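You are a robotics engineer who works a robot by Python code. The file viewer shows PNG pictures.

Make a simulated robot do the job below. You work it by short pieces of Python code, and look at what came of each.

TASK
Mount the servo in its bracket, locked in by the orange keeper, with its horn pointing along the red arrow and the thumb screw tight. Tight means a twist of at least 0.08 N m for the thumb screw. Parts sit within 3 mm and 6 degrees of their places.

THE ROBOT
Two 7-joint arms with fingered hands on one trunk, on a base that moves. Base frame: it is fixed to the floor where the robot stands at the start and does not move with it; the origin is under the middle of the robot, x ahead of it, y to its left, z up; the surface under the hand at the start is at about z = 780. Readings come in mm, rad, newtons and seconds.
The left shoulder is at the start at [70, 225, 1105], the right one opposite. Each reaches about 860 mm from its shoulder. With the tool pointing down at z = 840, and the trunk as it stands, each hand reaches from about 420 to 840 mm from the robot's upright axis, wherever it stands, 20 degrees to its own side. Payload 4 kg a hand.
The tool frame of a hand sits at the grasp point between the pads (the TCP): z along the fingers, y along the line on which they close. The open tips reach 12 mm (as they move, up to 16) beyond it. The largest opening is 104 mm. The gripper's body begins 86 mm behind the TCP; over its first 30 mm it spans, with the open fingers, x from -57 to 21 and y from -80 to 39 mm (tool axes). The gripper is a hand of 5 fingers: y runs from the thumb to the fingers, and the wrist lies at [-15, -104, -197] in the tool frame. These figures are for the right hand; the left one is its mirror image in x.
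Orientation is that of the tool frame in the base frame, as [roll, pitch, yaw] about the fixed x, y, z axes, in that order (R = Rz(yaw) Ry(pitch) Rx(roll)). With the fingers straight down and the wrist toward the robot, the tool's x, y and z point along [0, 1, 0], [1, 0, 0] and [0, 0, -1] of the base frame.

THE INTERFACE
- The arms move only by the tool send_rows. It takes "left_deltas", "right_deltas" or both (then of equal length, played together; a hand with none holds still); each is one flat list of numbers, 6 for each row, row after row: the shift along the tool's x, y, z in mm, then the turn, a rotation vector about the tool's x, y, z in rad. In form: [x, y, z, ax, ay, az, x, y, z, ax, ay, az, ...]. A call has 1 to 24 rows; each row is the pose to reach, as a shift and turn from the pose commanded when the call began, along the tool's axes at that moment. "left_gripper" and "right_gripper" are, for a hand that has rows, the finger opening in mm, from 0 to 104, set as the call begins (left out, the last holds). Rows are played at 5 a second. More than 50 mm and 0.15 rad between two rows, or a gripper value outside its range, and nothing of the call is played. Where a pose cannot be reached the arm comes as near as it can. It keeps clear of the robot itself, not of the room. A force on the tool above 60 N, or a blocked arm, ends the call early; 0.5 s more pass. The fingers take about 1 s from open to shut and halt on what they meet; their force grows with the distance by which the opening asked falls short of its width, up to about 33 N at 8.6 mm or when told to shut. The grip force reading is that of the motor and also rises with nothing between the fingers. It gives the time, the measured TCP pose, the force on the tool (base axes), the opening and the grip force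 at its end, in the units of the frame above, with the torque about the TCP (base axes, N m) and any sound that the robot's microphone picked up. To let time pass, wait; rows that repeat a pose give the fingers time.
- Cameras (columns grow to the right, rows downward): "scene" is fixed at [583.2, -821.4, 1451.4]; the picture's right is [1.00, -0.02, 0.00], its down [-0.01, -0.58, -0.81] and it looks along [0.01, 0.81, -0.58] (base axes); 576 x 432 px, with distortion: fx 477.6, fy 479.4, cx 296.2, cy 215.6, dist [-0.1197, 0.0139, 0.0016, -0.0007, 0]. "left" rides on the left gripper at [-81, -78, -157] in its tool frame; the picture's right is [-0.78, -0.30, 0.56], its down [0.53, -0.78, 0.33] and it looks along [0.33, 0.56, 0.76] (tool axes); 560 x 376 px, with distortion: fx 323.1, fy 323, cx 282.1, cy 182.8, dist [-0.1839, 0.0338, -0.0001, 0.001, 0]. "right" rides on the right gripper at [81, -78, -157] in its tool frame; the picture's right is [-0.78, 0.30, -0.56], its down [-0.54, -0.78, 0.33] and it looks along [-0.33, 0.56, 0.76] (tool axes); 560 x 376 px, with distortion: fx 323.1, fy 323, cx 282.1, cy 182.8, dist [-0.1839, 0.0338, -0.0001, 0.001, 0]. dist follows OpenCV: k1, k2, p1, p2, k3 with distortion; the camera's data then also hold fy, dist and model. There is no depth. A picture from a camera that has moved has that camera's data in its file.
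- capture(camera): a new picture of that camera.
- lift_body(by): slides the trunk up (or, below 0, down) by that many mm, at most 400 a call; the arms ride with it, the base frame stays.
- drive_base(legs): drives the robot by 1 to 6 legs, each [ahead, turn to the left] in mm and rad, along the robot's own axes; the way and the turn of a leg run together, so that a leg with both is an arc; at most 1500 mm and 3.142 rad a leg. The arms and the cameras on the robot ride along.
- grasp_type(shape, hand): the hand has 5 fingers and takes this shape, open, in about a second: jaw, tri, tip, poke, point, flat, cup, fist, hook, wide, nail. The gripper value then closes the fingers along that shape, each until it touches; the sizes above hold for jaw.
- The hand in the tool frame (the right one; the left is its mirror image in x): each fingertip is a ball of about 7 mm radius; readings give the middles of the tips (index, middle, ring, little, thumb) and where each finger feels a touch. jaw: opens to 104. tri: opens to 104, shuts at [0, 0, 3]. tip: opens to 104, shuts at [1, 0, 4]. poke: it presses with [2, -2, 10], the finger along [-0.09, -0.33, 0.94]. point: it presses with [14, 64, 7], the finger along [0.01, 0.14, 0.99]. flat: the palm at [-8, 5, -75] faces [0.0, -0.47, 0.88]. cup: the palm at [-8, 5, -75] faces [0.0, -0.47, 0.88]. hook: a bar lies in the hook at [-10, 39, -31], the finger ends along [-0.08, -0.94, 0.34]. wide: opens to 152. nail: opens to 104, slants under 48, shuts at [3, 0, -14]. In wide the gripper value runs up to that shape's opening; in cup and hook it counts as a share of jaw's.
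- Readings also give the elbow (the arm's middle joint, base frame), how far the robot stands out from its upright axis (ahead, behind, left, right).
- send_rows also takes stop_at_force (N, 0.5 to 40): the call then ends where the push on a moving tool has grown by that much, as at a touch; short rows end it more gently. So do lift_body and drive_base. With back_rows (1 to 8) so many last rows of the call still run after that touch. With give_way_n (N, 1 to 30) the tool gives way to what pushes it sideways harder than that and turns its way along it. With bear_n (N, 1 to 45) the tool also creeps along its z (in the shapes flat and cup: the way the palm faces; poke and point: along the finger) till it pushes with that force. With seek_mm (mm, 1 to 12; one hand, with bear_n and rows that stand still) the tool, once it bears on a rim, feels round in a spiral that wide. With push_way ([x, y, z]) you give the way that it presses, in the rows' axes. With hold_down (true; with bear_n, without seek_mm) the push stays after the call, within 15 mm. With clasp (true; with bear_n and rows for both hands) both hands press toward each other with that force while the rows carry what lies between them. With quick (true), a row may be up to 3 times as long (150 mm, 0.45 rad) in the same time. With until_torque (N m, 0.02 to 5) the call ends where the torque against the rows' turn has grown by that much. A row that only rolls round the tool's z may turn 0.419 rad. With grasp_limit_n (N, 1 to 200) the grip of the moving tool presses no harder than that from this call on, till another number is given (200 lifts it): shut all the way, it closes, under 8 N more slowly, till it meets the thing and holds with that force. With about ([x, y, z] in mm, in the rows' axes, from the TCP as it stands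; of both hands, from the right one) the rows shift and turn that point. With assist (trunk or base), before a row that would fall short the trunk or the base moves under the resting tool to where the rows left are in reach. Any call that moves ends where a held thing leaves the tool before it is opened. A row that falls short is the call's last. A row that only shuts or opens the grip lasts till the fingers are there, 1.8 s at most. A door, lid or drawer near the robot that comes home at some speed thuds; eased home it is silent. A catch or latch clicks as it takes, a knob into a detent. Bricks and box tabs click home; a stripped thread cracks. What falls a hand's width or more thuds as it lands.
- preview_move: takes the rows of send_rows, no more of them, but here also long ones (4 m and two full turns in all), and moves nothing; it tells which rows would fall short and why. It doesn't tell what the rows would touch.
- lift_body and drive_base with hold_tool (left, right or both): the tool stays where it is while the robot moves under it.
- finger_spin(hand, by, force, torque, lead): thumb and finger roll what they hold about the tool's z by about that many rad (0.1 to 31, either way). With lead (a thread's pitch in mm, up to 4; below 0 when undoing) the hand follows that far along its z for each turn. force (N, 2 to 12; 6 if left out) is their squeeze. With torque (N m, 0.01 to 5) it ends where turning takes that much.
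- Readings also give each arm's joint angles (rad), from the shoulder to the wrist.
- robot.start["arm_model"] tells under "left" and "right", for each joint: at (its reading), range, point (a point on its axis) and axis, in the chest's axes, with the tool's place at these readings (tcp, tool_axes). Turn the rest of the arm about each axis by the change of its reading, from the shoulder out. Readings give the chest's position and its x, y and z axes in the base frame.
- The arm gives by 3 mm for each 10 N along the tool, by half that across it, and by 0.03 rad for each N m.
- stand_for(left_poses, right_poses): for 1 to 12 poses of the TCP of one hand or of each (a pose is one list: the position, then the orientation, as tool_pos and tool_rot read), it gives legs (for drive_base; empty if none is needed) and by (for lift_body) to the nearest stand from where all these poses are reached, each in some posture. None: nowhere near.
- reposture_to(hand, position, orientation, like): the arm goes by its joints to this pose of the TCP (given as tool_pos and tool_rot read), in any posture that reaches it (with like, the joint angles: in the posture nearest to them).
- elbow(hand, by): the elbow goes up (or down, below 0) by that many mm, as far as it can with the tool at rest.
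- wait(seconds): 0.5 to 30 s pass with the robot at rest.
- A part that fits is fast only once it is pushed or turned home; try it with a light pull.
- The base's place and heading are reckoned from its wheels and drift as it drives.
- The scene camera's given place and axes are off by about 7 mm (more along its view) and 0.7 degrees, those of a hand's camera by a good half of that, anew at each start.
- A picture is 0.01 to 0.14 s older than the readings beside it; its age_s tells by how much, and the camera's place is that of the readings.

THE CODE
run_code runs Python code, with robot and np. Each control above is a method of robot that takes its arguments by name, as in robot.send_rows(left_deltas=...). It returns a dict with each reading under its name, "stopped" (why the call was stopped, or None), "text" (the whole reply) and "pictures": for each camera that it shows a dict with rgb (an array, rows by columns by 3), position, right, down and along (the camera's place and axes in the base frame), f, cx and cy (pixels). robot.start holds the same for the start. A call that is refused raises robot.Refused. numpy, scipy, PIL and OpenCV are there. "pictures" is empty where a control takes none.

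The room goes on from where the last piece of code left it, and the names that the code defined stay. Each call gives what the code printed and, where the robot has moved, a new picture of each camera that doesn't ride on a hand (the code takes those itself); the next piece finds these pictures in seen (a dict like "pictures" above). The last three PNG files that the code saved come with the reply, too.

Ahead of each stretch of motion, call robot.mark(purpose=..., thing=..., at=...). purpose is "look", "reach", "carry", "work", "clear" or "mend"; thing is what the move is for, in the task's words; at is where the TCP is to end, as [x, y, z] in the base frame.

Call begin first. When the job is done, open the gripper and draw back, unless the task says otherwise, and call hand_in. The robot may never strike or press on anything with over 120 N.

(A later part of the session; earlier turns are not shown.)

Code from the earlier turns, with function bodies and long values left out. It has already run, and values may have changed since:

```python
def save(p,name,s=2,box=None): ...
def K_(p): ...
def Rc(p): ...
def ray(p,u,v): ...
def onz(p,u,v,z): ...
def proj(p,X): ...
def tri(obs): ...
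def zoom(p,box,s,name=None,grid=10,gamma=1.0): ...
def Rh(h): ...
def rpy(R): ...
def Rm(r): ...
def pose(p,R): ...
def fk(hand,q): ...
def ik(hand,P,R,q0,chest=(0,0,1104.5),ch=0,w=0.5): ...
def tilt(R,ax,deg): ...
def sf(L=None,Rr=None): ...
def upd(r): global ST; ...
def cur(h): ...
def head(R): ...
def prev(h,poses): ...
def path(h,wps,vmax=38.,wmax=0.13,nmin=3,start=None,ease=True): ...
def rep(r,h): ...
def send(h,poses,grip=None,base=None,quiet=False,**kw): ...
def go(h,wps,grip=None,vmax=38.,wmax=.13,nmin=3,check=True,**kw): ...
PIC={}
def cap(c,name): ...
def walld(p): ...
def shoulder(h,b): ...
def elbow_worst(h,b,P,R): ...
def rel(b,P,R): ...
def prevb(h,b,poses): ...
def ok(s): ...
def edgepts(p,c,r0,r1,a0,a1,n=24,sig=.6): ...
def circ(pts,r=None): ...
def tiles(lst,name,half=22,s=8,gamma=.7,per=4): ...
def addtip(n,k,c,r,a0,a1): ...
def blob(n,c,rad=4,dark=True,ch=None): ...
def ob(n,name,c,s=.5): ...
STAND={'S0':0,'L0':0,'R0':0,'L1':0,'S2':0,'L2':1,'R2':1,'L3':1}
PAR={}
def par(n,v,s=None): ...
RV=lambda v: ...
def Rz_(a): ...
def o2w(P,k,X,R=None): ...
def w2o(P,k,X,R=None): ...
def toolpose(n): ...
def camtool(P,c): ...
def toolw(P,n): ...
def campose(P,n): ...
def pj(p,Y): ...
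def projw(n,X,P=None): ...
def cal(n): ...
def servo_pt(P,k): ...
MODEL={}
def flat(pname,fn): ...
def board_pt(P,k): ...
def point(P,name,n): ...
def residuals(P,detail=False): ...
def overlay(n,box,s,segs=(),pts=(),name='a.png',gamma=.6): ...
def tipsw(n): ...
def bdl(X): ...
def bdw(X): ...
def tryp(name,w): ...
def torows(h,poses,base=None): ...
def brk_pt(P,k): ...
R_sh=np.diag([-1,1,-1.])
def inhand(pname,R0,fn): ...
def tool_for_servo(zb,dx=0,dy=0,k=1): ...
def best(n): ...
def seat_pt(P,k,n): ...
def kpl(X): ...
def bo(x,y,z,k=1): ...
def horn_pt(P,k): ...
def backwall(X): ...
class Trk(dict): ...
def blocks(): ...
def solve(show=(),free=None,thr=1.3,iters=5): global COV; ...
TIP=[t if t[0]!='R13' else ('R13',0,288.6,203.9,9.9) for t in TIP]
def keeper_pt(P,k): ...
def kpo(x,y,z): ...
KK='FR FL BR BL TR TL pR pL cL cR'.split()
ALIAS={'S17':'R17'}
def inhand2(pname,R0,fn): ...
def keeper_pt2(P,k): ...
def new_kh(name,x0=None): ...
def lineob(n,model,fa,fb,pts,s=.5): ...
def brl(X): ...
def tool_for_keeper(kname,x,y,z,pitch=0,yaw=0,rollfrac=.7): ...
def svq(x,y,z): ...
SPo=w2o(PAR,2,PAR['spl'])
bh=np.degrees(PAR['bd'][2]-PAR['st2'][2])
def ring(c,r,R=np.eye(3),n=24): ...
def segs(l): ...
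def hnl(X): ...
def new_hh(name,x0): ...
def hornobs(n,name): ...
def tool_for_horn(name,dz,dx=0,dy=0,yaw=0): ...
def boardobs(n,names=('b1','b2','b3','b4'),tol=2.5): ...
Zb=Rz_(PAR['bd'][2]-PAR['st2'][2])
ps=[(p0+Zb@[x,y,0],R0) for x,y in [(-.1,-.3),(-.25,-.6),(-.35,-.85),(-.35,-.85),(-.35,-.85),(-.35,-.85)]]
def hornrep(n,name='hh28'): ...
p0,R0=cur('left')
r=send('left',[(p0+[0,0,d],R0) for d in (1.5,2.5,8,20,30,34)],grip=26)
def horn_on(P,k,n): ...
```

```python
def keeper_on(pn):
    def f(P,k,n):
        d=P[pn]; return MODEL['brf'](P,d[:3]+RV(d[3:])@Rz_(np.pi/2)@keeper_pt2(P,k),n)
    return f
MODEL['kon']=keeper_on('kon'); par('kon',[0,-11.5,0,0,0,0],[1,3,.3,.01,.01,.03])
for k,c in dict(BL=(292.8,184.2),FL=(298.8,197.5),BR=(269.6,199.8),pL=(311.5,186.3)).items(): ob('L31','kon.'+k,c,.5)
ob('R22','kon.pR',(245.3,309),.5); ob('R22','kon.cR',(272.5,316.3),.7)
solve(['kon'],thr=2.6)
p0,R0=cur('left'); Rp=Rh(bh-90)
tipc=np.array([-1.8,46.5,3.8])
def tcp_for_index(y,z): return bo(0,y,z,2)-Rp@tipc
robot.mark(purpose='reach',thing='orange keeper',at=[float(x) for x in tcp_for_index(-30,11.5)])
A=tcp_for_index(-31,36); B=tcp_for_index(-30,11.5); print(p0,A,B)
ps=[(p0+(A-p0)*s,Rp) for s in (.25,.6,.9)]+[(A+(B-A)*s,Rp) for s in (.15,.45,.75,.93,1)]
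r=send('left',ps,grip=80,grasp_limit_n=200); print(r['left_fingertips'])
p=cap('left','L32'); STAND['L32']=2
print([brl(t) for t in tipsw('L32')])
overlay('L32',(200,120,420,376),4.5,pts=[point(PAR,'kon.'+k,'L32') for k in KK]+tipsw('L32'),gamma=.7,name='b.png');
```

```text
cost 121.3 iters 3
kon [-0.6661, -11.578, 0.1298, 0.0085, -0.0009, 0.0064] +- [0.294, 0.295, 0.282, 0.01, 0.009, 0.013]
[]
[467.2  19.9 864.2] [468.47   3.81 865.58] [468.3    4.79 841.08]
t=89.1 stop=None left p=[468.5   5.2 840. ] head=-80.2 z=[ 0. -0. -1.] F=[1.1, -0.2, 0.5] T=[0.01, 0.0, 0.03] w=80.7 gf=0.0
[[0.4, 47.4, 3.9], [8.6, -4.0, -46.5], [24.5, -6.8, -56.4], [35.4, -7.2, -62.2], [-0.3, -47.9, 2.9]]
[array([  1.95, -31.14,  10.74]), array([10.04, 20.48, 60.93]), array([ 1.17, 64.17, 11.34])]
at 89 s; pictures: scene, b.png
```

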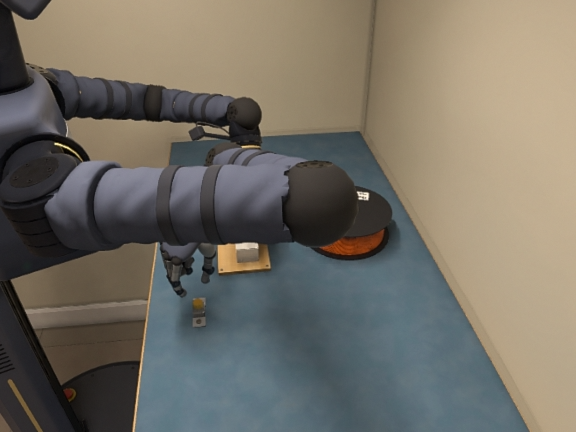

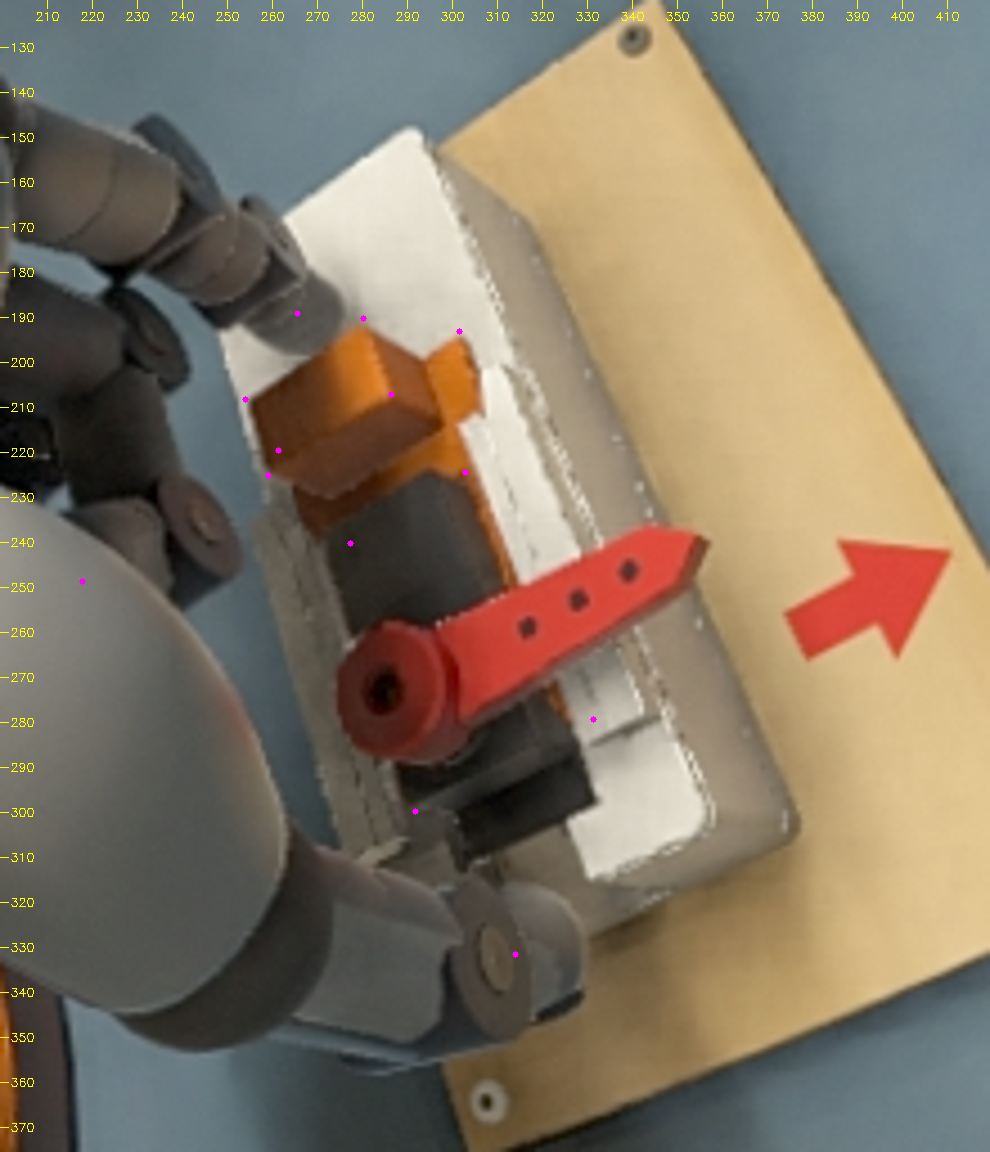

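```python
p0,R0=cur('left'); P_before=p0.copy()
robot.mark(purpose='work',thing='orange keeper',at=[float(x) for x in p0+Zb@[-2,9,0]])
ps=[(p0+Zb@[-min(2,d/2),d,0.3],R0) for d in (2,4,6,8,10,12,14,16,18,20)]
r=send('left',ps,stop_at_force=18); print(r['left_fingertips'], Zb.T@(cur('left')[0]-p0))
print([l for l in r['text'].split('\n') if not l.startswith(('left','right','chest'))])
p=cap('left','L33'); STAND['L33']=2
print([brl(t) for t in tipsw('L33')])
overlay('L33',(230,150,380,310),7,pts=[point(PAR,'kon.'+k,'L33') for k in KK]+[point(PAR,'hon.'+k,'L33') for k in 'hub h1 h2 h3 tip'.split()],gamma=.7,name='b.png');
```

```text
t=91.6 stop=None left p=[463.5  19.9 840.3] head=-80.2 z=[ 0. -0. -1.] F=[2.2, -10.5, -0.9] T=[0.08, 0.01, 0.06] w=79.3 gf=0.1
    left_touch: [[0.4, 48.9, 0.4], -, -, -, -]
[[0.0, 53.1, 3.0], [8.6, -4.0, -46.5], [24.5, -6.8, -56.4], [35.4, -7.2, -62.2], [-0.3, -47.9, 2.9]] [-2.42 15.34  0.3 ]
['time_s: 91.6', 'trunk travel left (down, up): [-609.0, 331.0]', 'robot x, y, heading: [101.0, -187.5, 0.555]', 'stands out: [527.0, 270.0, 428.0, 504.0]', 'stops so far: 1']
[array([ -1.53, -21.59,  12.67]), array([ 6.94, 35.78, 61.87]), array([-1.8 , 79.41, 12.2 ])]
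at 92 s; pictures: scene, b.png
```

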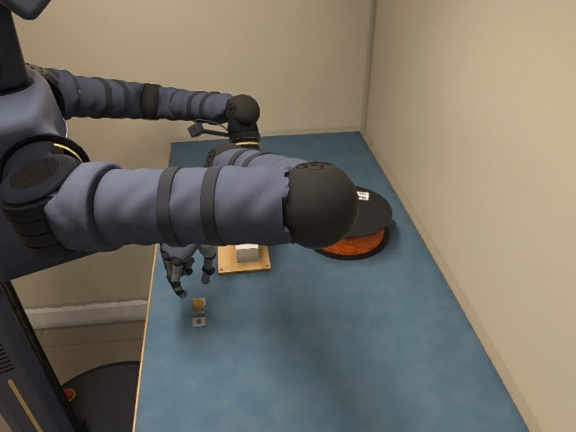

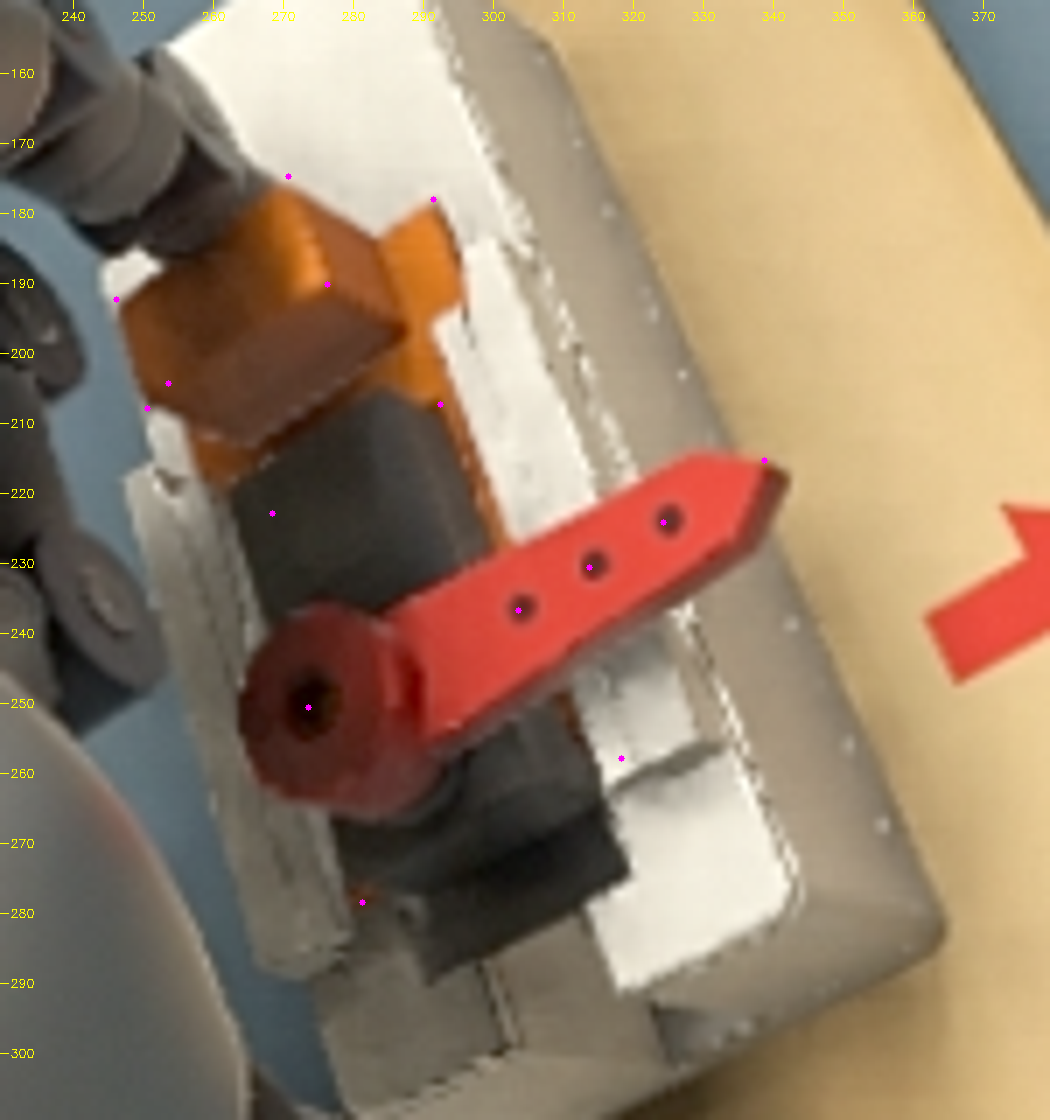

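```python
p0,R0=cur('left')
ps=[(p0+Zb@[0,d,0],R0) for d in (2.5,5,7.5,10,12)]
r=send('left',ps,stop_at_force=7.5); print(r['left_fingertips'], Zb.T@(cur('left')[0]-P_before))
print([l for l in r['text'].split('\n') if not l.startswith(('left','right','chest'))])
p=cap('left','L34'); STAND['L34']=2
print([brl(t) for t in tipsw('L34')])
overlay('L34',(220,140,370,300),7,pts=[point(PAR,'kon.'+k,'L34') for k in KK]+[point(PAR,'hon.'+k,'L34') for k in 'hub h1 h2 h3 tip'.split()],gamma=.7,name='b.png');
```

```text
t=92.8 stop=stopped in row 4 (left hand): the force on the tool changed by as much as was asked; the commanded pose now lies on the row's line, as far along as the tool got left p=[462.5  15.5 841.1] head=-80.3 z=[ 0.01 -0.01 -1.  ] F=[4.5, -15.1, -1.7] T=[0.04, 0.05, 0.13] w=79.0 gf=0.0
    left_touch: [[-0.2, 44.6, 1.4], -, -, -, -]
[[-0.1, 48.9, 3.1], [8.6, -4.0, -46.5], [24.5, -6.8, -56.4], [35.4, -7.2, -62.2], [-0.3, -47.9, 2.9]] [-4.16 11.17  1.1 ]
['time_s: 92.8', 'trunk travel left (down, up): [-609.0, 331.0]', 'robot x, y, heading: [101.0, -187.5, 0.557]', 'stands out: [525.0, 270.0, 426.0, 505.0]', 'stops so far: 1', "stopped in row 4 (left hand): the force on the tool changed by as much as was asked; the commanded pose now lies on the row's line, as far along as the tool got"]
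[array([ -2.28, -21.64,  13.33]), array([ 6.22, 31.64, 62.56]), array([-2.45, 75.16, 12.78])]
at 93 s; pictures: scene, b.png
```

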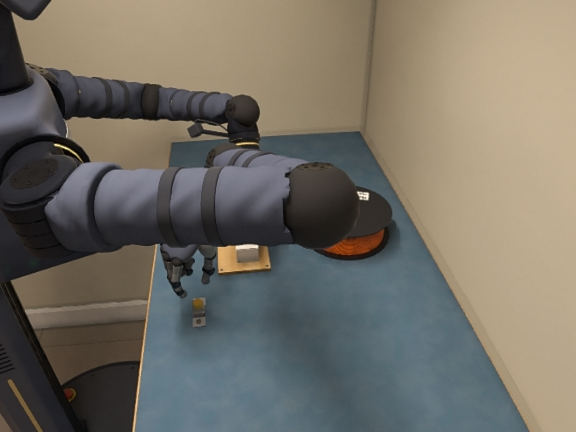

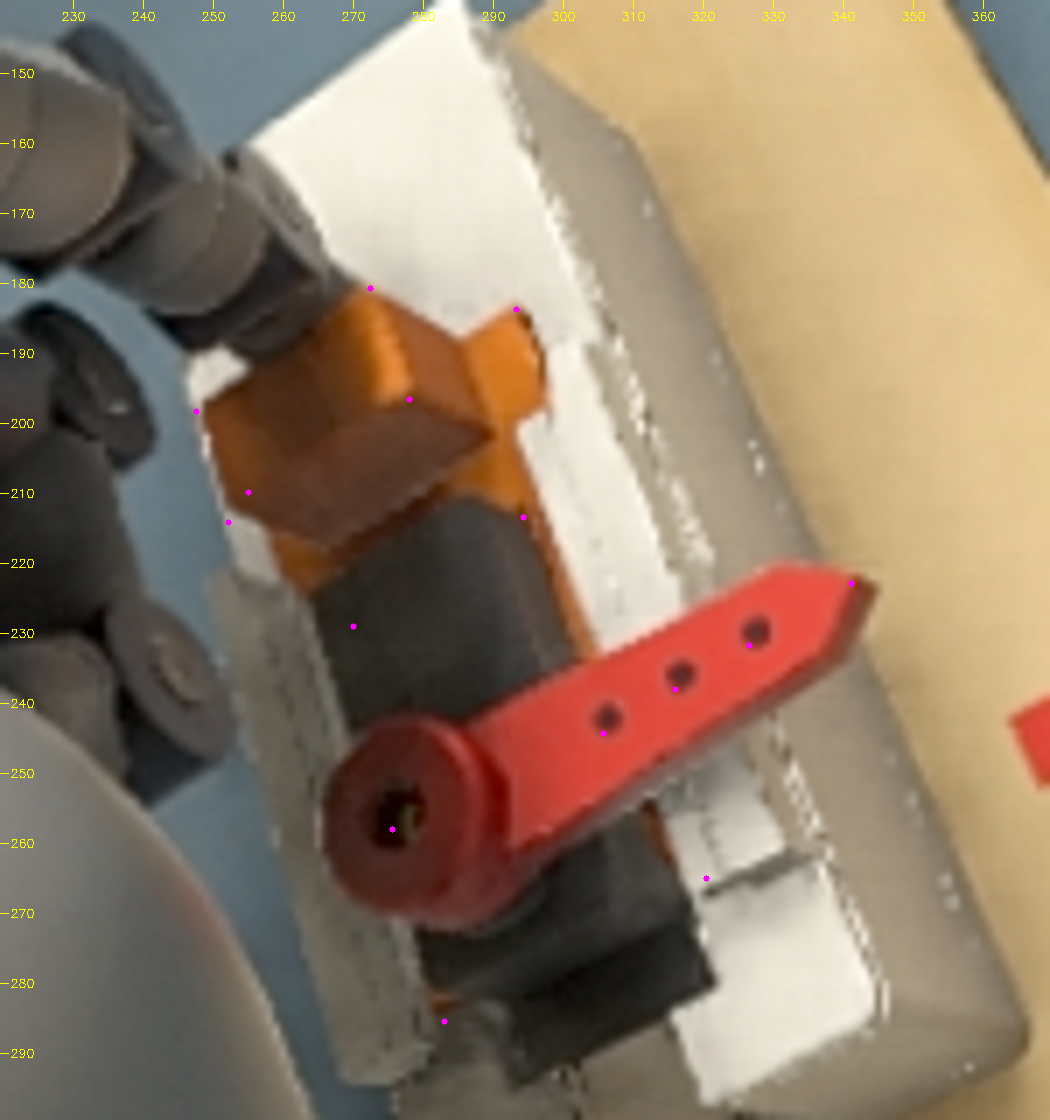

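```python
p0,R0=cur('left')
robot.mark(purpose='clear',thing='orange keeper',at=[385,190,905])
first=[(p0+Zb@[0,-6,0],R0),(p0+Zb@[0,-12,2],R0),(p0+Zb@[0,-14,14],R0),(p0+Zb@[0,-12,34],R0)]
ps=first+path('left',[(p0+[-8,20,58],Rh(-78)),((385,190,905),Rh(-65))],start=first[-1],vmax=32)
print(prev('left',ps).split('\n')[0])
r=send('left',ps); print(r['left_elbow'])
p=cap('left','L35'); STAND['L35']=2; save(p,'a.png')
p=cap('right','R35'); STAND['R35']=2
overlay('R35',(200,190,310,310),9,pts=[PAR['scr']]+tipsw('R35'),segs=segs(ring(PAR['scr'],9))+segs(ring(PAR['scr']-[0,0,12],9)),gamma=.7,name='b.png');
```

```text
every row is in reach
t=96.5 stop=None left p=[383.6 197.9 906.1] head=-64.8 z=[-0.01  0.01 -1.  ] F=[0.0, 0.9, 0.6] T=[-0.01, -0.02, 0.03] w=79.4 gf=0.1
[58.1, 361.3, 1036.3]
at 96 s; pictures: scene, a.png, b.png
```

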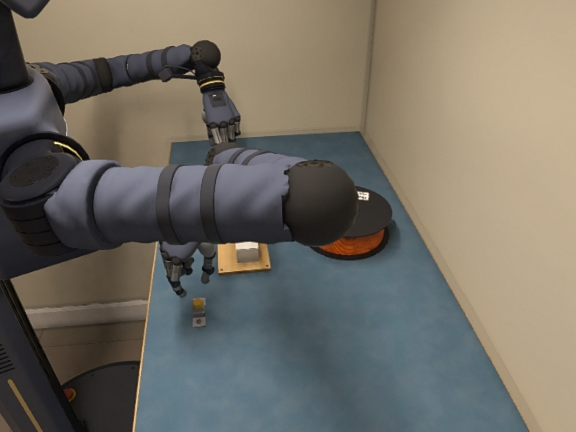

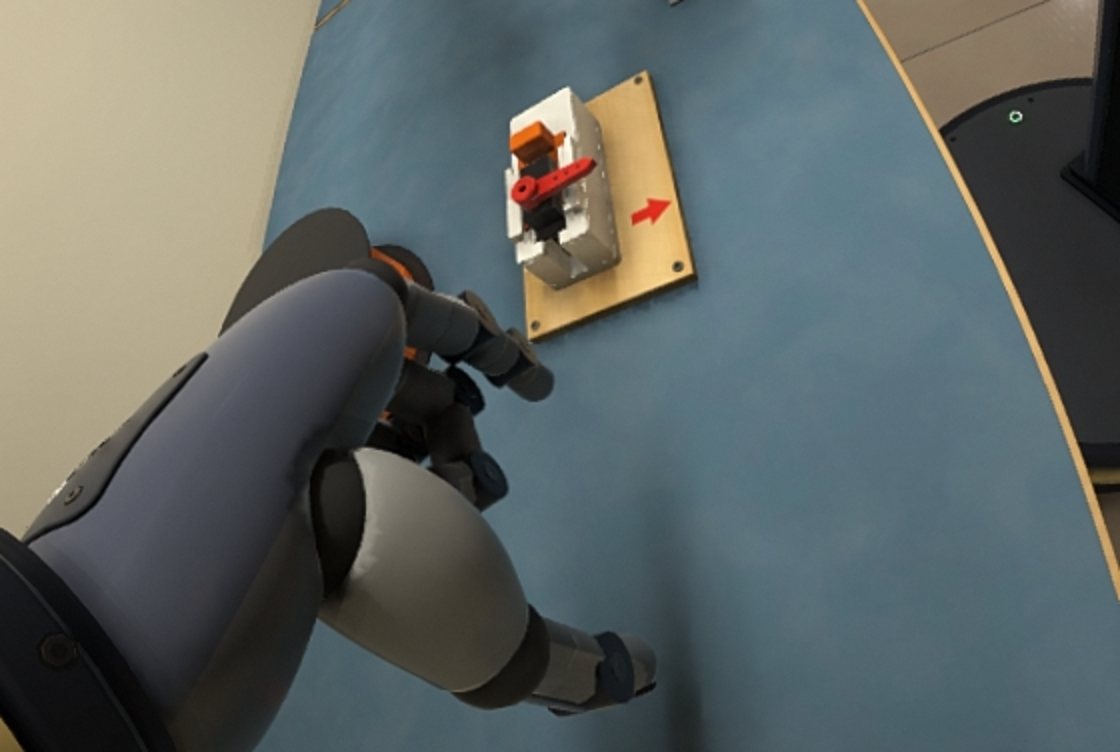

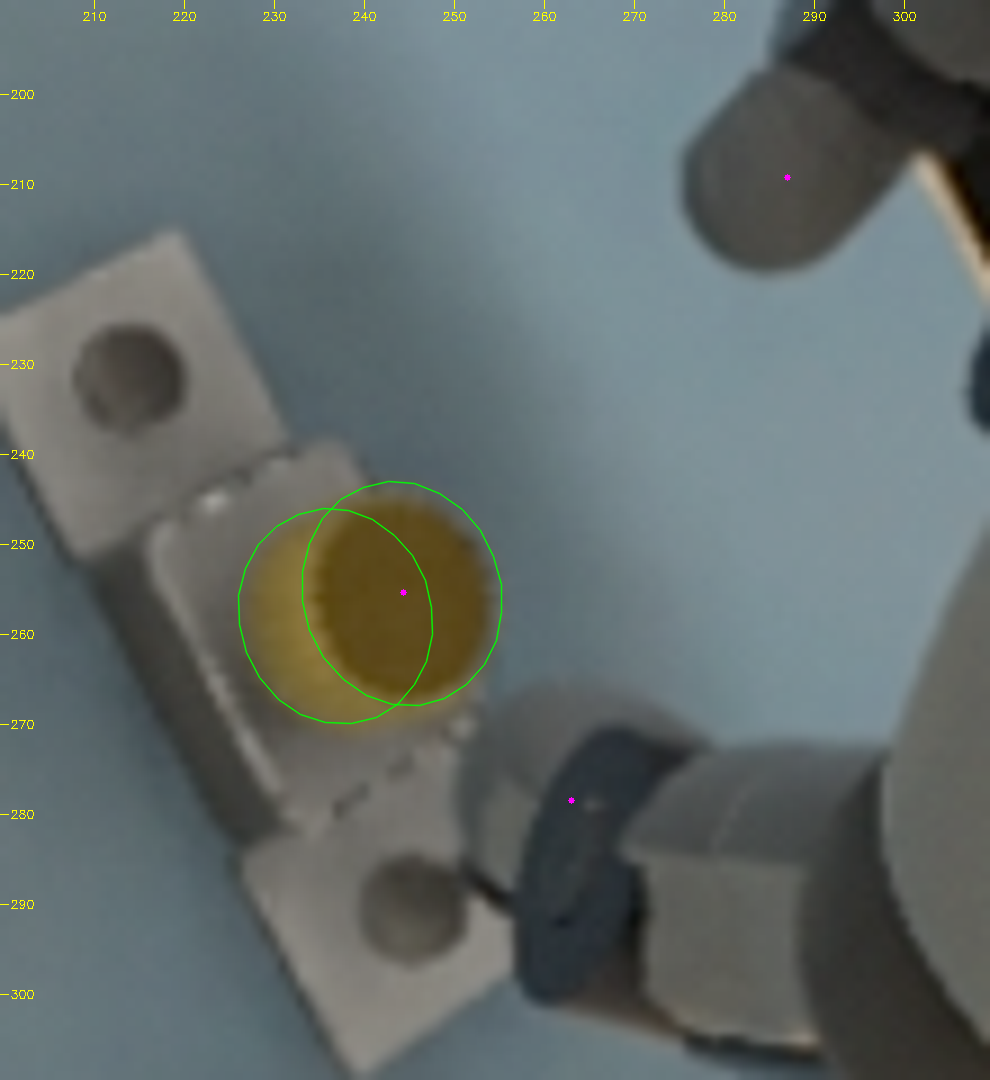

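```python
ob('R23','scr',(244.3,256),.4); ob('R35','scr',(244.1,256.2),.4)
addtip('R35',0,(285.3,209.5),10,60,220); TIP[-1]=('R35',0,285.6,209.4,10)
solve(['scr','cam_right'],thr=2.6)
print('block top',tri([(cal('R35'),216.3,249),(cal('R22'),151.7,102.7),(cal('R17'),186.3,116.7),(cal('L7'),247.3,81)]))
SCo=w2o(PAR,2,PAR['scr']); Rs=Rh(-135); b=best('R35')
G=SCo+[0,0,-4.8]-Rs@np.array([0.3,-1.0,3.5]); print(SCo,G,b[0])
robot.mark(purpose='reach',thing='thumb screw',at=[float(x) for x in G])
r=send('right',path('right',[(G,Rs)],vmax=14,start=b),base=b)
p=cap('right','R36'); STAND['R36']=2
print([t-PAR['scr'] for t in tipsw('R36')], Rs.T@(SCo-best('R36')[0]))
overlay('R36',(230,185,330,305),9,pts=[PAR['scr']]+tipsw('R36'),segs=segs(ring(PAR['scr'],9))+segs(ring(PAR['scr']-[0,0,12],9)),gamma=.7,name='b.png');
```

```text
R35 0 [285.11 209.97   9.98] r mm 6.41 nominal [290.43 210.76]
cost 122.2 iters 3
scr [408.928, -207.5405, 808.248] +- [0.746, 0.634, 0.713]
cam_right [1.1373, 0.6205, -4.7511, 0.0018, -0.0007, 0.0042] +- [0.462, 0.485, 0.462, 0.002, 0.001, 0.001]
[('R0', 'tip4', [-2.7, -2.2])]
block top (array([ 420.26, -219.47,  792.05]), [array([-0.4,  0.4]), array([ 0.6, -0.1]), array([-0.2, -1.1]), array([0.2, 0.6])])
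[ 400.59 -204.22  808.25] [ 399.67 -204.72  806.95] [ 399.47 -206.58  853.22]
t=98.1 stop=None right p=[ 400.2 -203.6  806.1] head=-135.2 z=[-0.   -0.01 -1.  ] F=[-0.2, -0.2, -0.7] T=[-0.01, 0.03, 0.02] w=34.0 gf=0.0
[array([-18.71, -16.47,  -5.82]), array([-3.69,  9.34, 44.63]), array([17.59, 17.18, -4.95])] [ 0.55 -0.5  -2.04]
at 98 s; pictures: scene, b.png
```

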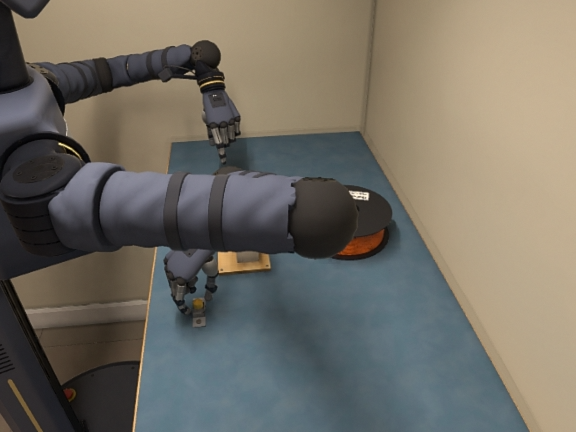

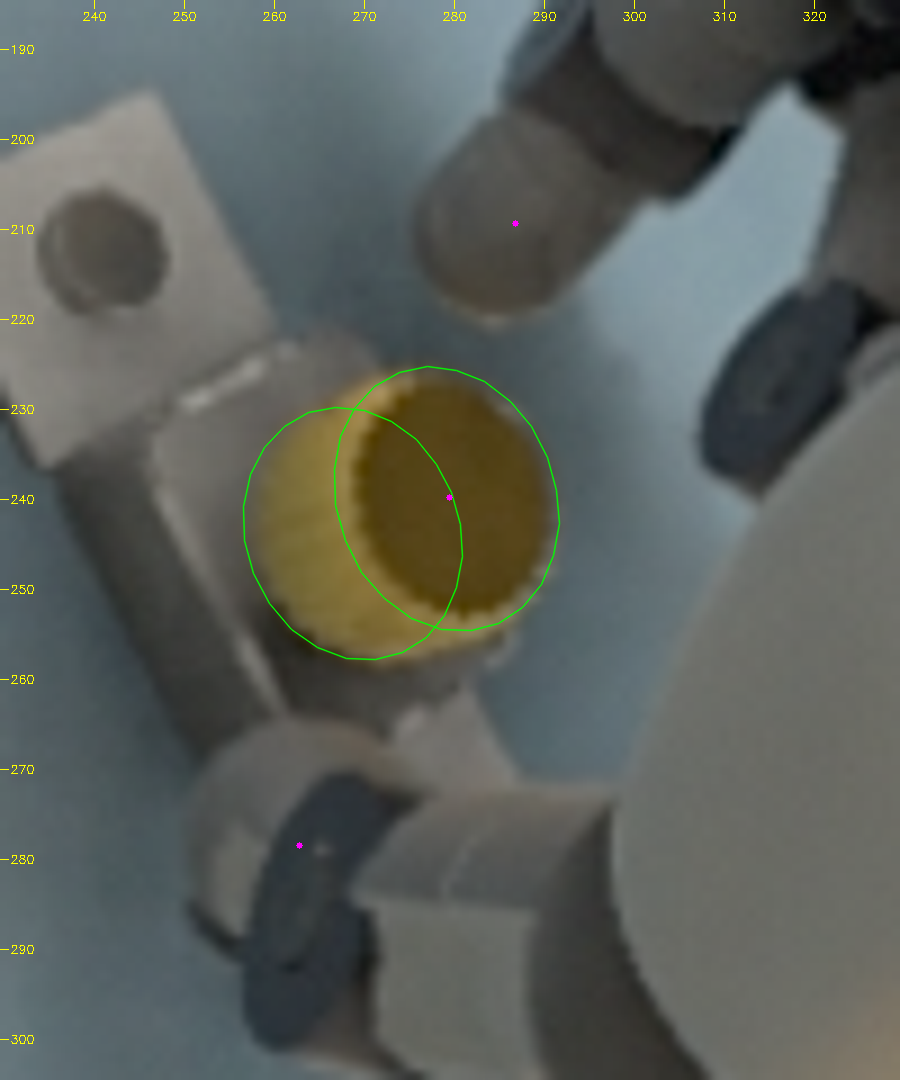

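```python
ob('R36','scr',(279.3,239.8),.4)
r=send('right',[cur('right')],grip=0,grasp_limit_n=5); print(r['right_fingertips'])
p=cap('right','R37'); STAND['R37']=2
overlay('R37',(230,185,330,305),7,pts=[PAR['scr']]+tipsw('R37'),segs=segs(ring(PAR['scr'],9))+segs(ring(PAR['scr']-[0,0,12],9)),gamma=.7,name='a.png')
p0,R0=cur('right')
robot.mark(purpose='carry',thing='thumb screw',at=[float(x) for x in SPo+[0,0,22]])
r=send('right',[(p0+[0,0,d],R0) for d in (2,6,11,16,21,25)],stop_at_force=3); print(r['right_fingertips'])
p=cap('right','R38'); STAND['R38']=2; cap('scene','S38'); STAND['S38']=0; ALIAS['S38']='R38'
zoom(p,(200,185,330,305),8,'b.png',gamma=.7); zoom(PIC['S38'],(175,270,225,330),14,'c.png',gamma=.7);
```

```text
t=99.6 stop=None right p=[ 400.1 -203.6  806.1] head=-135.3 z=[-0.   -0.01 -1.  ] F=[-0.7, -0.9, 0.0] T=[-0.02, 0.01, 0.01] w=14.1 gf=5.0
    left_mean force: [-0.09, 0.28, -0.06]
    right_mean force: [-0.36, -0.05, 0.03]
    right_touch: [[0.5, 8.6, 5.2], -, -, -, [0.5, -10.6, 3.5]]
[[0.9, 12.2, 3.8], [-8.1, -3.9, -52.0], [-25.1, -7.2, -59.0], [-35.7, -7.0, -64.8], [0.6, -16.3, 3.0]]
t=101.2 stop=None right p=[ 400.6 -203.   832.6] head=-135.1 z=[-0.   -0.01 -1.  ] F=[-0.5, -0.3, -0.7] T=[0.0, -0.02, -0.01] w=12.6 gf=4.4
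    right_touch: [[1.0, 7.5, 4.6], -, -, -, [0.4, -10.8, 2.8]]
[[0.9, 12.2, 3.8], [-8.4, -2.0, -57.3], [-24.8, -6.4, -63.6], [-36.5, -6.5, -69.1], [0.1, -17.1, 3.7]]
at 101 s; pictures: scene, a.png, b.png, c.png
```

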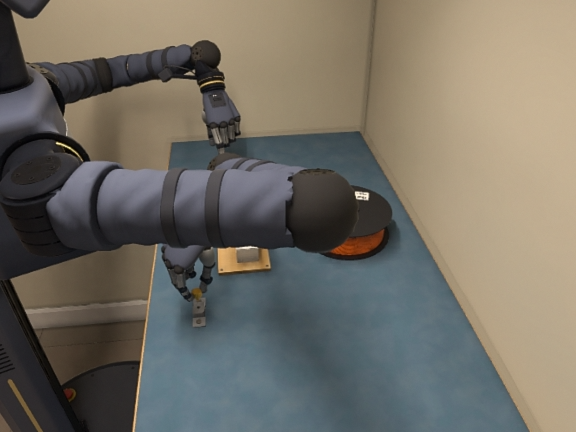

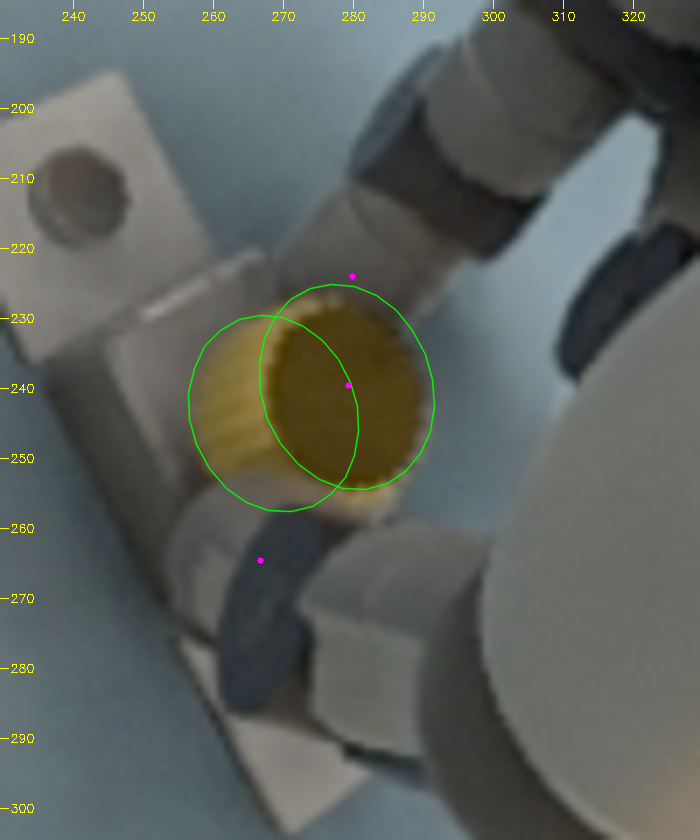

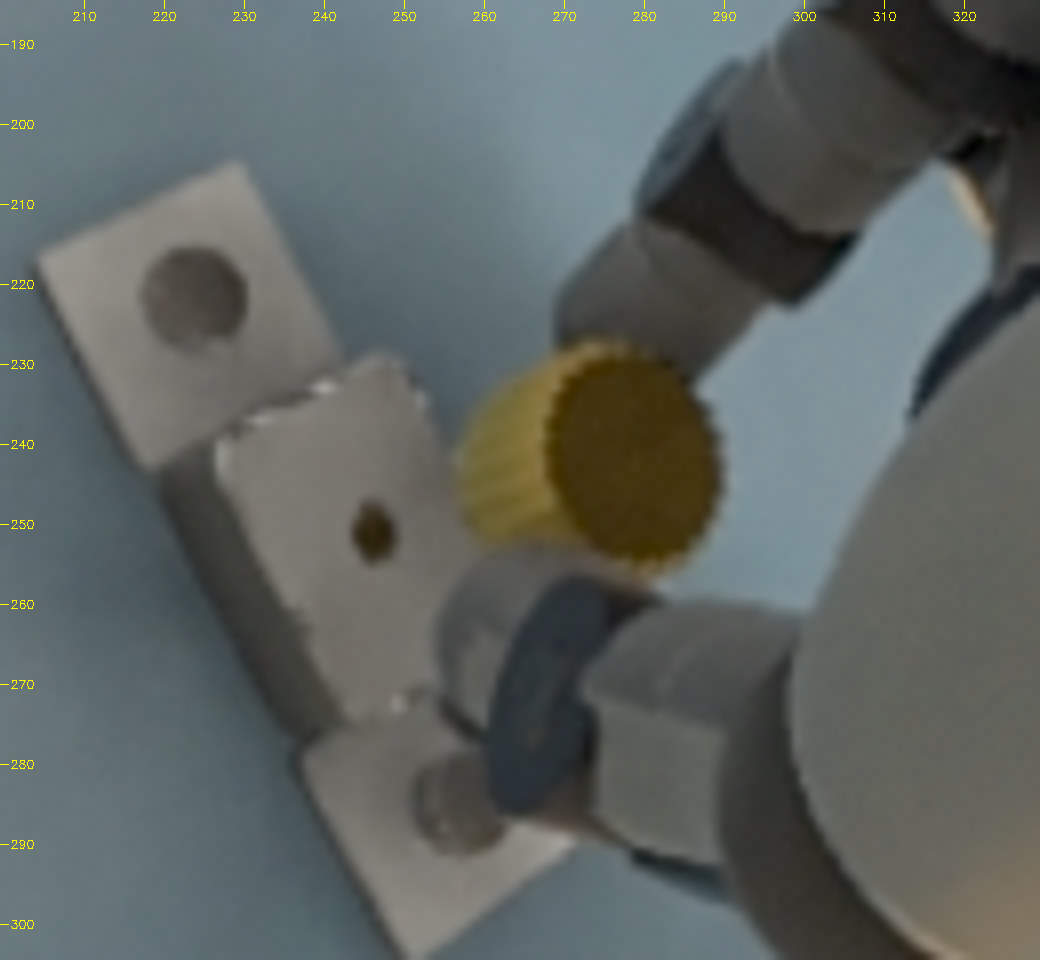

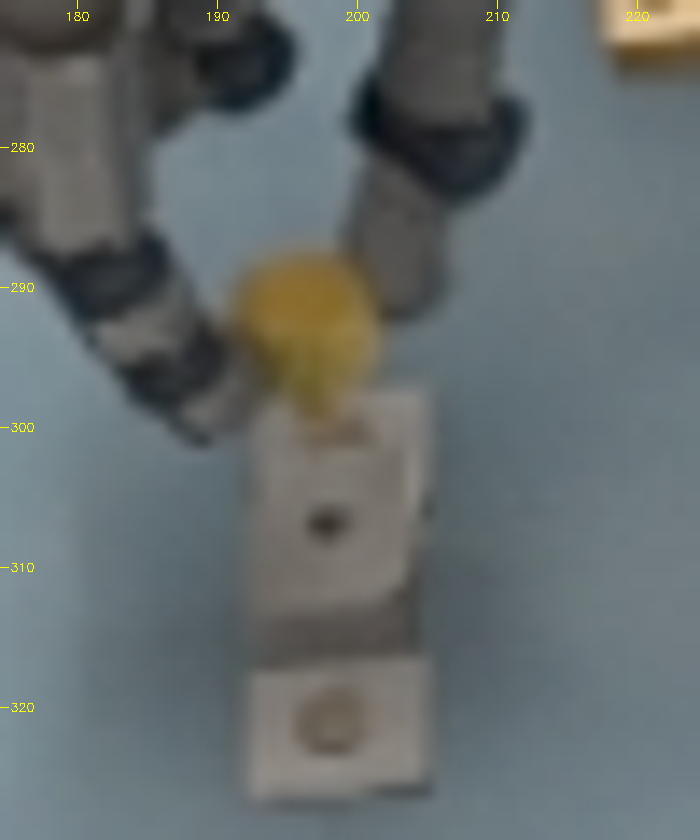

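```python
HOLE=MODEL['hon'](PAR,'hub','L31'); HOo=w2o(PAR,2,HOLE); print(HOo)
p0,R0=cur('right'); Rs=Rh(-135)
tg=HOo+[0,0,20+22]-Rs@np.array([0.6,-1.3,0])
r=go('right',[(p0+[8,25,50],Rs),(tg,Rs)],vmax=30); print(r['right_fingertips'],r['right_joint angles'],[l for l in r['text'].split('\n') if 'allow' in l])
p=cap('right','R39'); STAND['R39']=2; cap('scene','S39'); STAND['S39']=0; cap('left','L39'); STAND['L39']=2; ALIAS['S39']='R39'; ALIAS['L39']='R39'
overlay('R39',(190,185,330,305),8,pts=[HOLE],gamma=.7,name='a.png'); zoom(PIC['L39'],(205,35,305,125),12,'b.png',gamma=.7); save(PIC['L39'],'c.png')
```

```text
[463.89  20.02 849.48]
t=103.7 stop=None right p=[460.1  18.8 893. ] head=-134.9 z=[-0. -0. -1.] F=[-0.2, -0.4, -0.4] T=[0.0, 0.0, -0.03] w=10.9 gf=5.2
    right_touch: [[-0.7, 6.6, 4.0], -, -, -, [0.4, -11.2, 2.8]]
[[1.1, 11.0, 4.3], [-8.4, -2.0, -57.3], [-25.0, -4.9, -64.0], [-36.5, -6.5, -69.1], [-0.5, -17.3, 2.8]] [1.698, 0.152, -1.826, 1.429, -0.867, 1.717, 0.986] ["right joints allow a turn about the tool's z of: [2.094, -4.014]"]
at 104 s; pictures: scene, a.png, b.png, c.png
```

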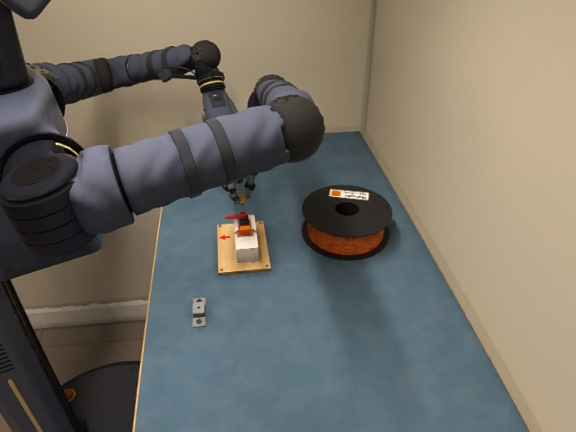

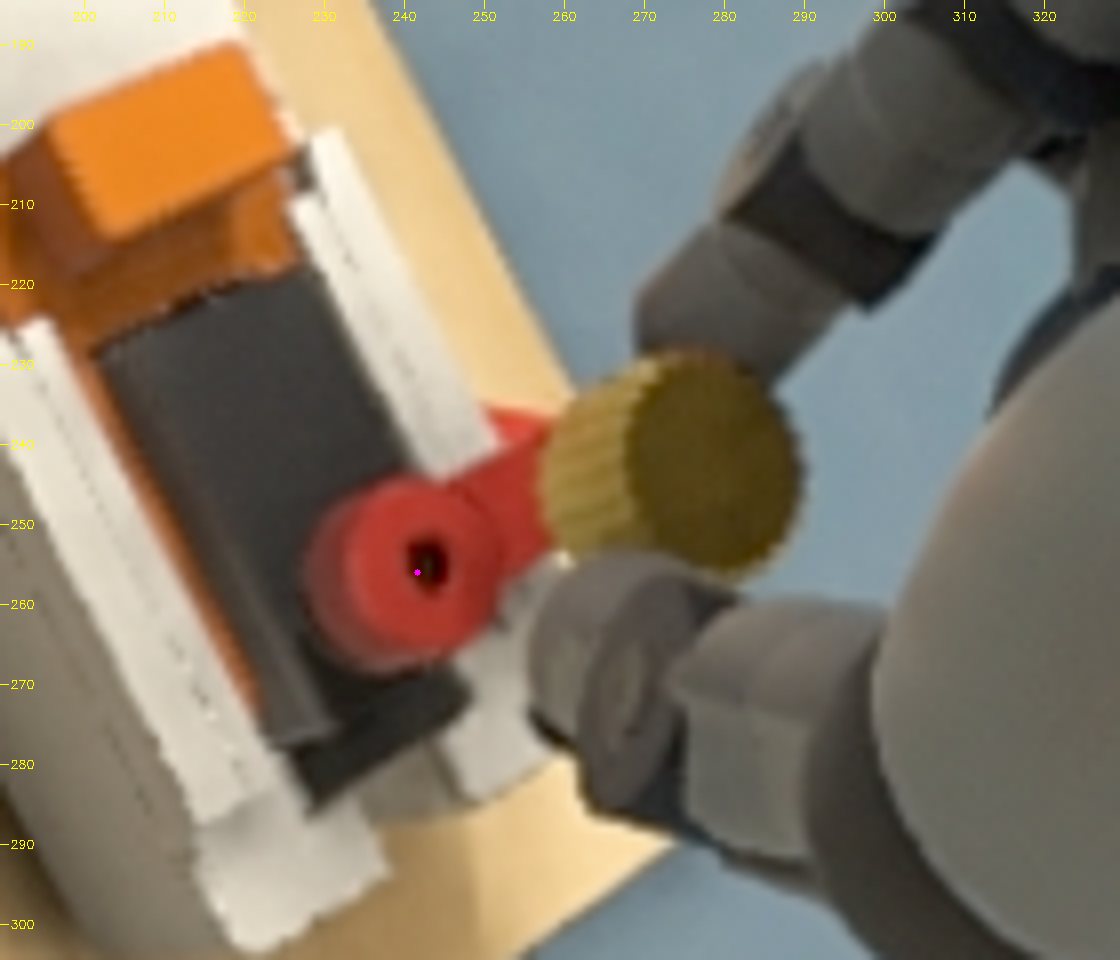

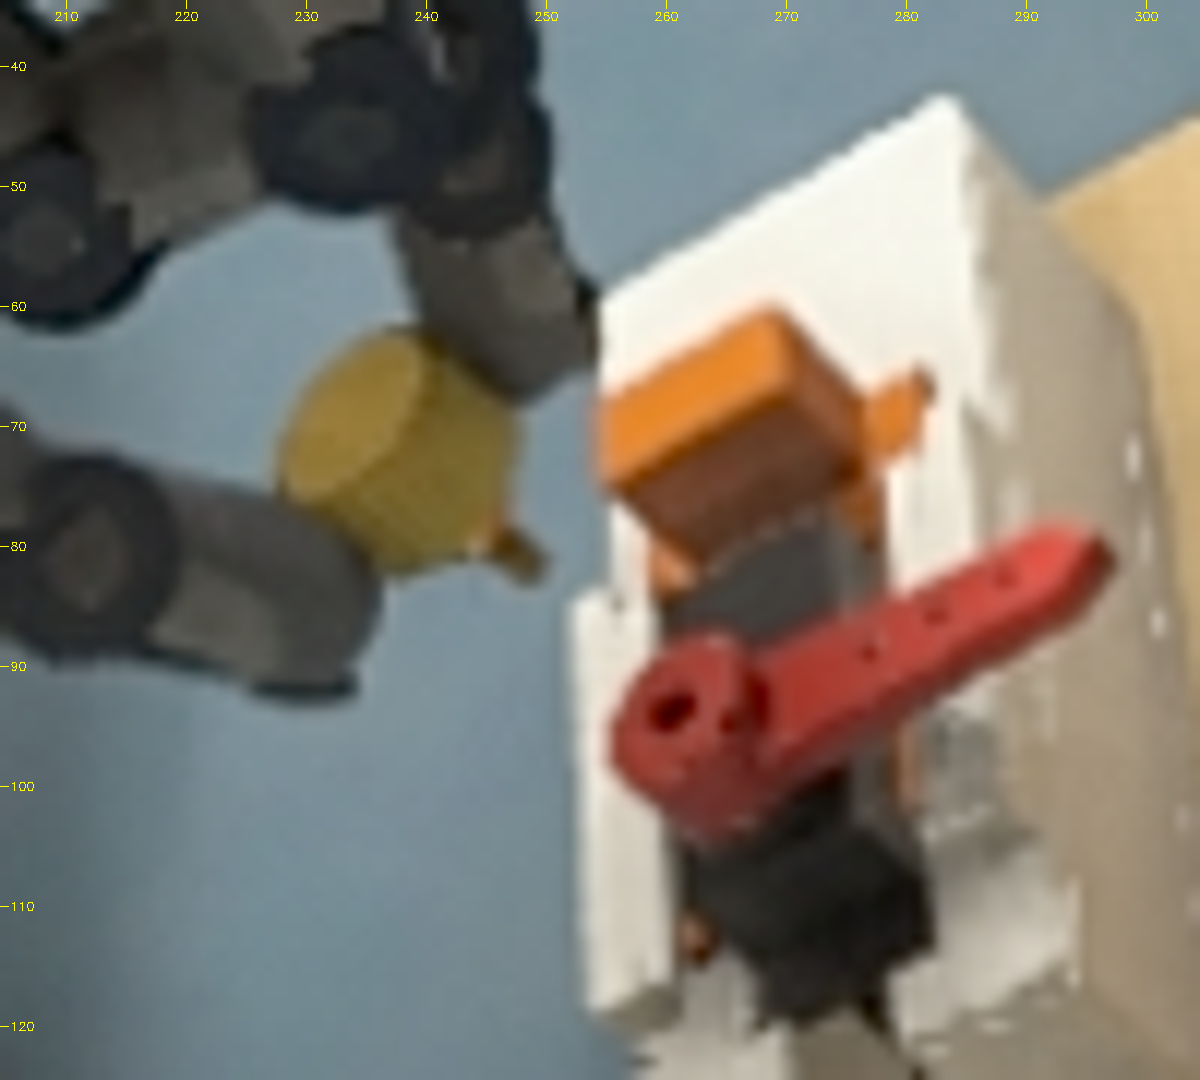

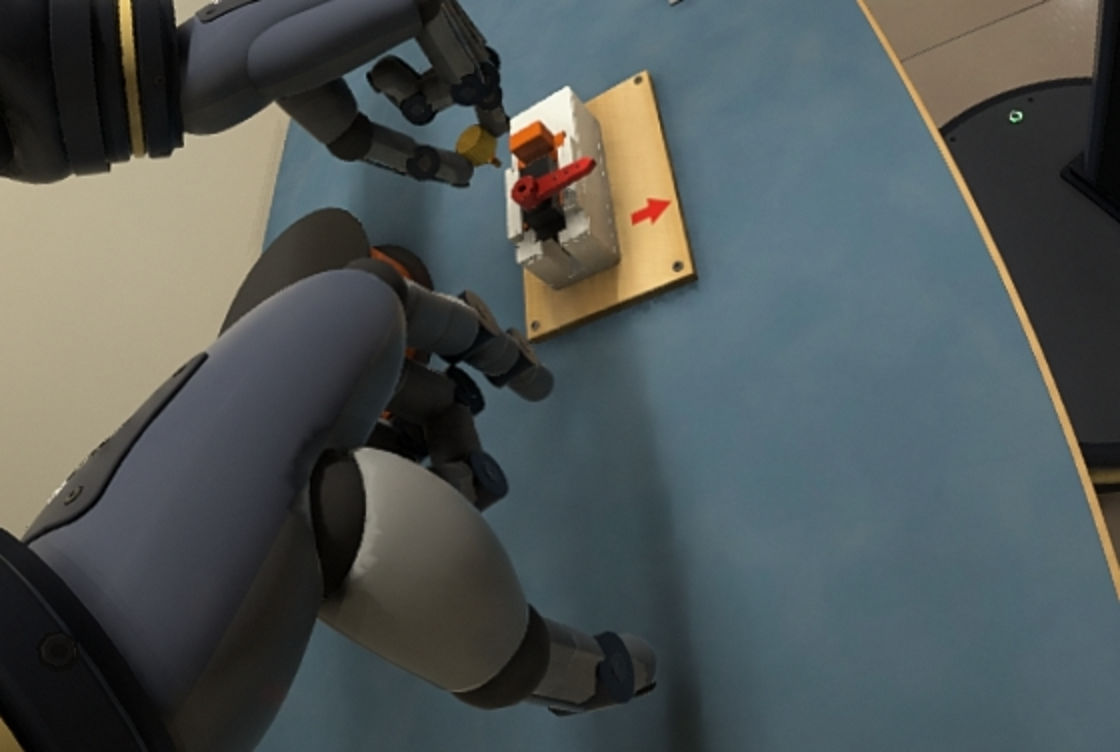

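```python
def scr_pt(P,k): return np.array({'top':(0,0,0),'tip':(0,0,-P['scl'][0]),'hb':(0,0,-P['scl'][1])}[k]) if isinstance(k,str) else np.array(k,float)
par('scl',[22,12],[3,2])
def new_sh(name,x0): MODEL[name]=inhand2(name,R_sh,scr_pt); par(name,x0,[1.5,1.5,1,.06,.06,.001])
new_sh('sh39',[0.6,-1.5,-2,0,0,0])
ob('R39','sh39.top',(278.6,242.9),.4); ob('L39','sh39.top',(233.7,69.2),.4); ob('L39','sh39.tip',(248.9,81.8),.4)
ob('R39','hon.hub',(242.4,255.2),.4); ob('L39','hon.hub',(260.3,93.6),.35)
for k,c in [('h1',(277,88.7)),('h2',(282.5,85.7)),('h3',(288.2,82.7))]: ob('L39','hon.'+k,c,.4)
boardobs('L39',('b1','b2','b4')); boardobs('R39',('b2','b3','b4'))
solve(['sh39','scl','hon','e_R39','e_L39'],thr=2.6)
HOLE=MODEL['hon'](PAR,'hub','R39')
top=MODEL['sh39'](PAR,'top','R39'); tip=MODEL['sh39'](PAR,'tip','R39'); print('tip-hole',tip-HOLE,'axis',(top-tip)/np.linalg.norm(top-tip))
def scrseg(name,n): return segs([MODEL[name](PAR,q,n) for q in ring((0,0,-1),9)])+segs([MODEL[name](PAR,q,n) for q in ring((0,0,-PAR['scl'][1]),9)])+[(MODEL[name](PAR,'top',n),MODEL[name](PAR,'tip',n))]
overlay('R39',(225,215,300,275),14,pts=[HOLE],segs=scrseg('sh39','R39'),gamma=.7,name='a.png')
overlay('L39',(220,55,280,105),18,pts=[HOLE],segs=scrseg('sh39','L39'),gamma=.7,name='b.png')
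overlay('S39',(222,185,262,230),20,pts=[HOLE,top,tip],gamma=.7,name='c.png');
```

```text
b1 [338.64 131.93] [338.47 132.76] True
b2 [267.21 161.73] [266.97 162.37] True
b4 [318.71  38.93] [318.57  39.51] True
b2 [197.34 335.06] [197.81 334.35] True
b3 [114.43 169.85] [115.58 169.26] True
b4 [206.57 140.88] [207.44 140.68] True
cost 125.9 iters 3
sh39 [0.26, -2.4755, -1.8749, -0.0146, -0.0053, -0.0] +- [0.364, 0.341, 0.499, 0.02, 0.057, 0.001]
scl [22.7438, 12.0] +- [1.053, 2.0]
hon [-0.0557, -0.0991, -4.4608, 0.0009, -0.0032, 0.0075] +- [0.212, 0.221, 0.693, 0.01, 0.009, 0.011]
e_R39 [0.5619, 0.2055, -0.067, 0.0002, -0.0004, 0.0007] +- [0.254, 0.232, 0.332, 0.001, 0.001, 0.001]
e_L39 [-0.1734, -0.3616, 0.094, -0.0005, 0.0001, -0.0003] +- [0.311, 0.326, 0.341, 0.001, 0.001, 0.001]
[('R0', 'tip4', [-2.7, -2.3])]
tip-hole [-1.87 -0.06 21.74] axis [0.02 0.01 1.  ]
at 104 s; pictures: a.png, b.png, c.png
```

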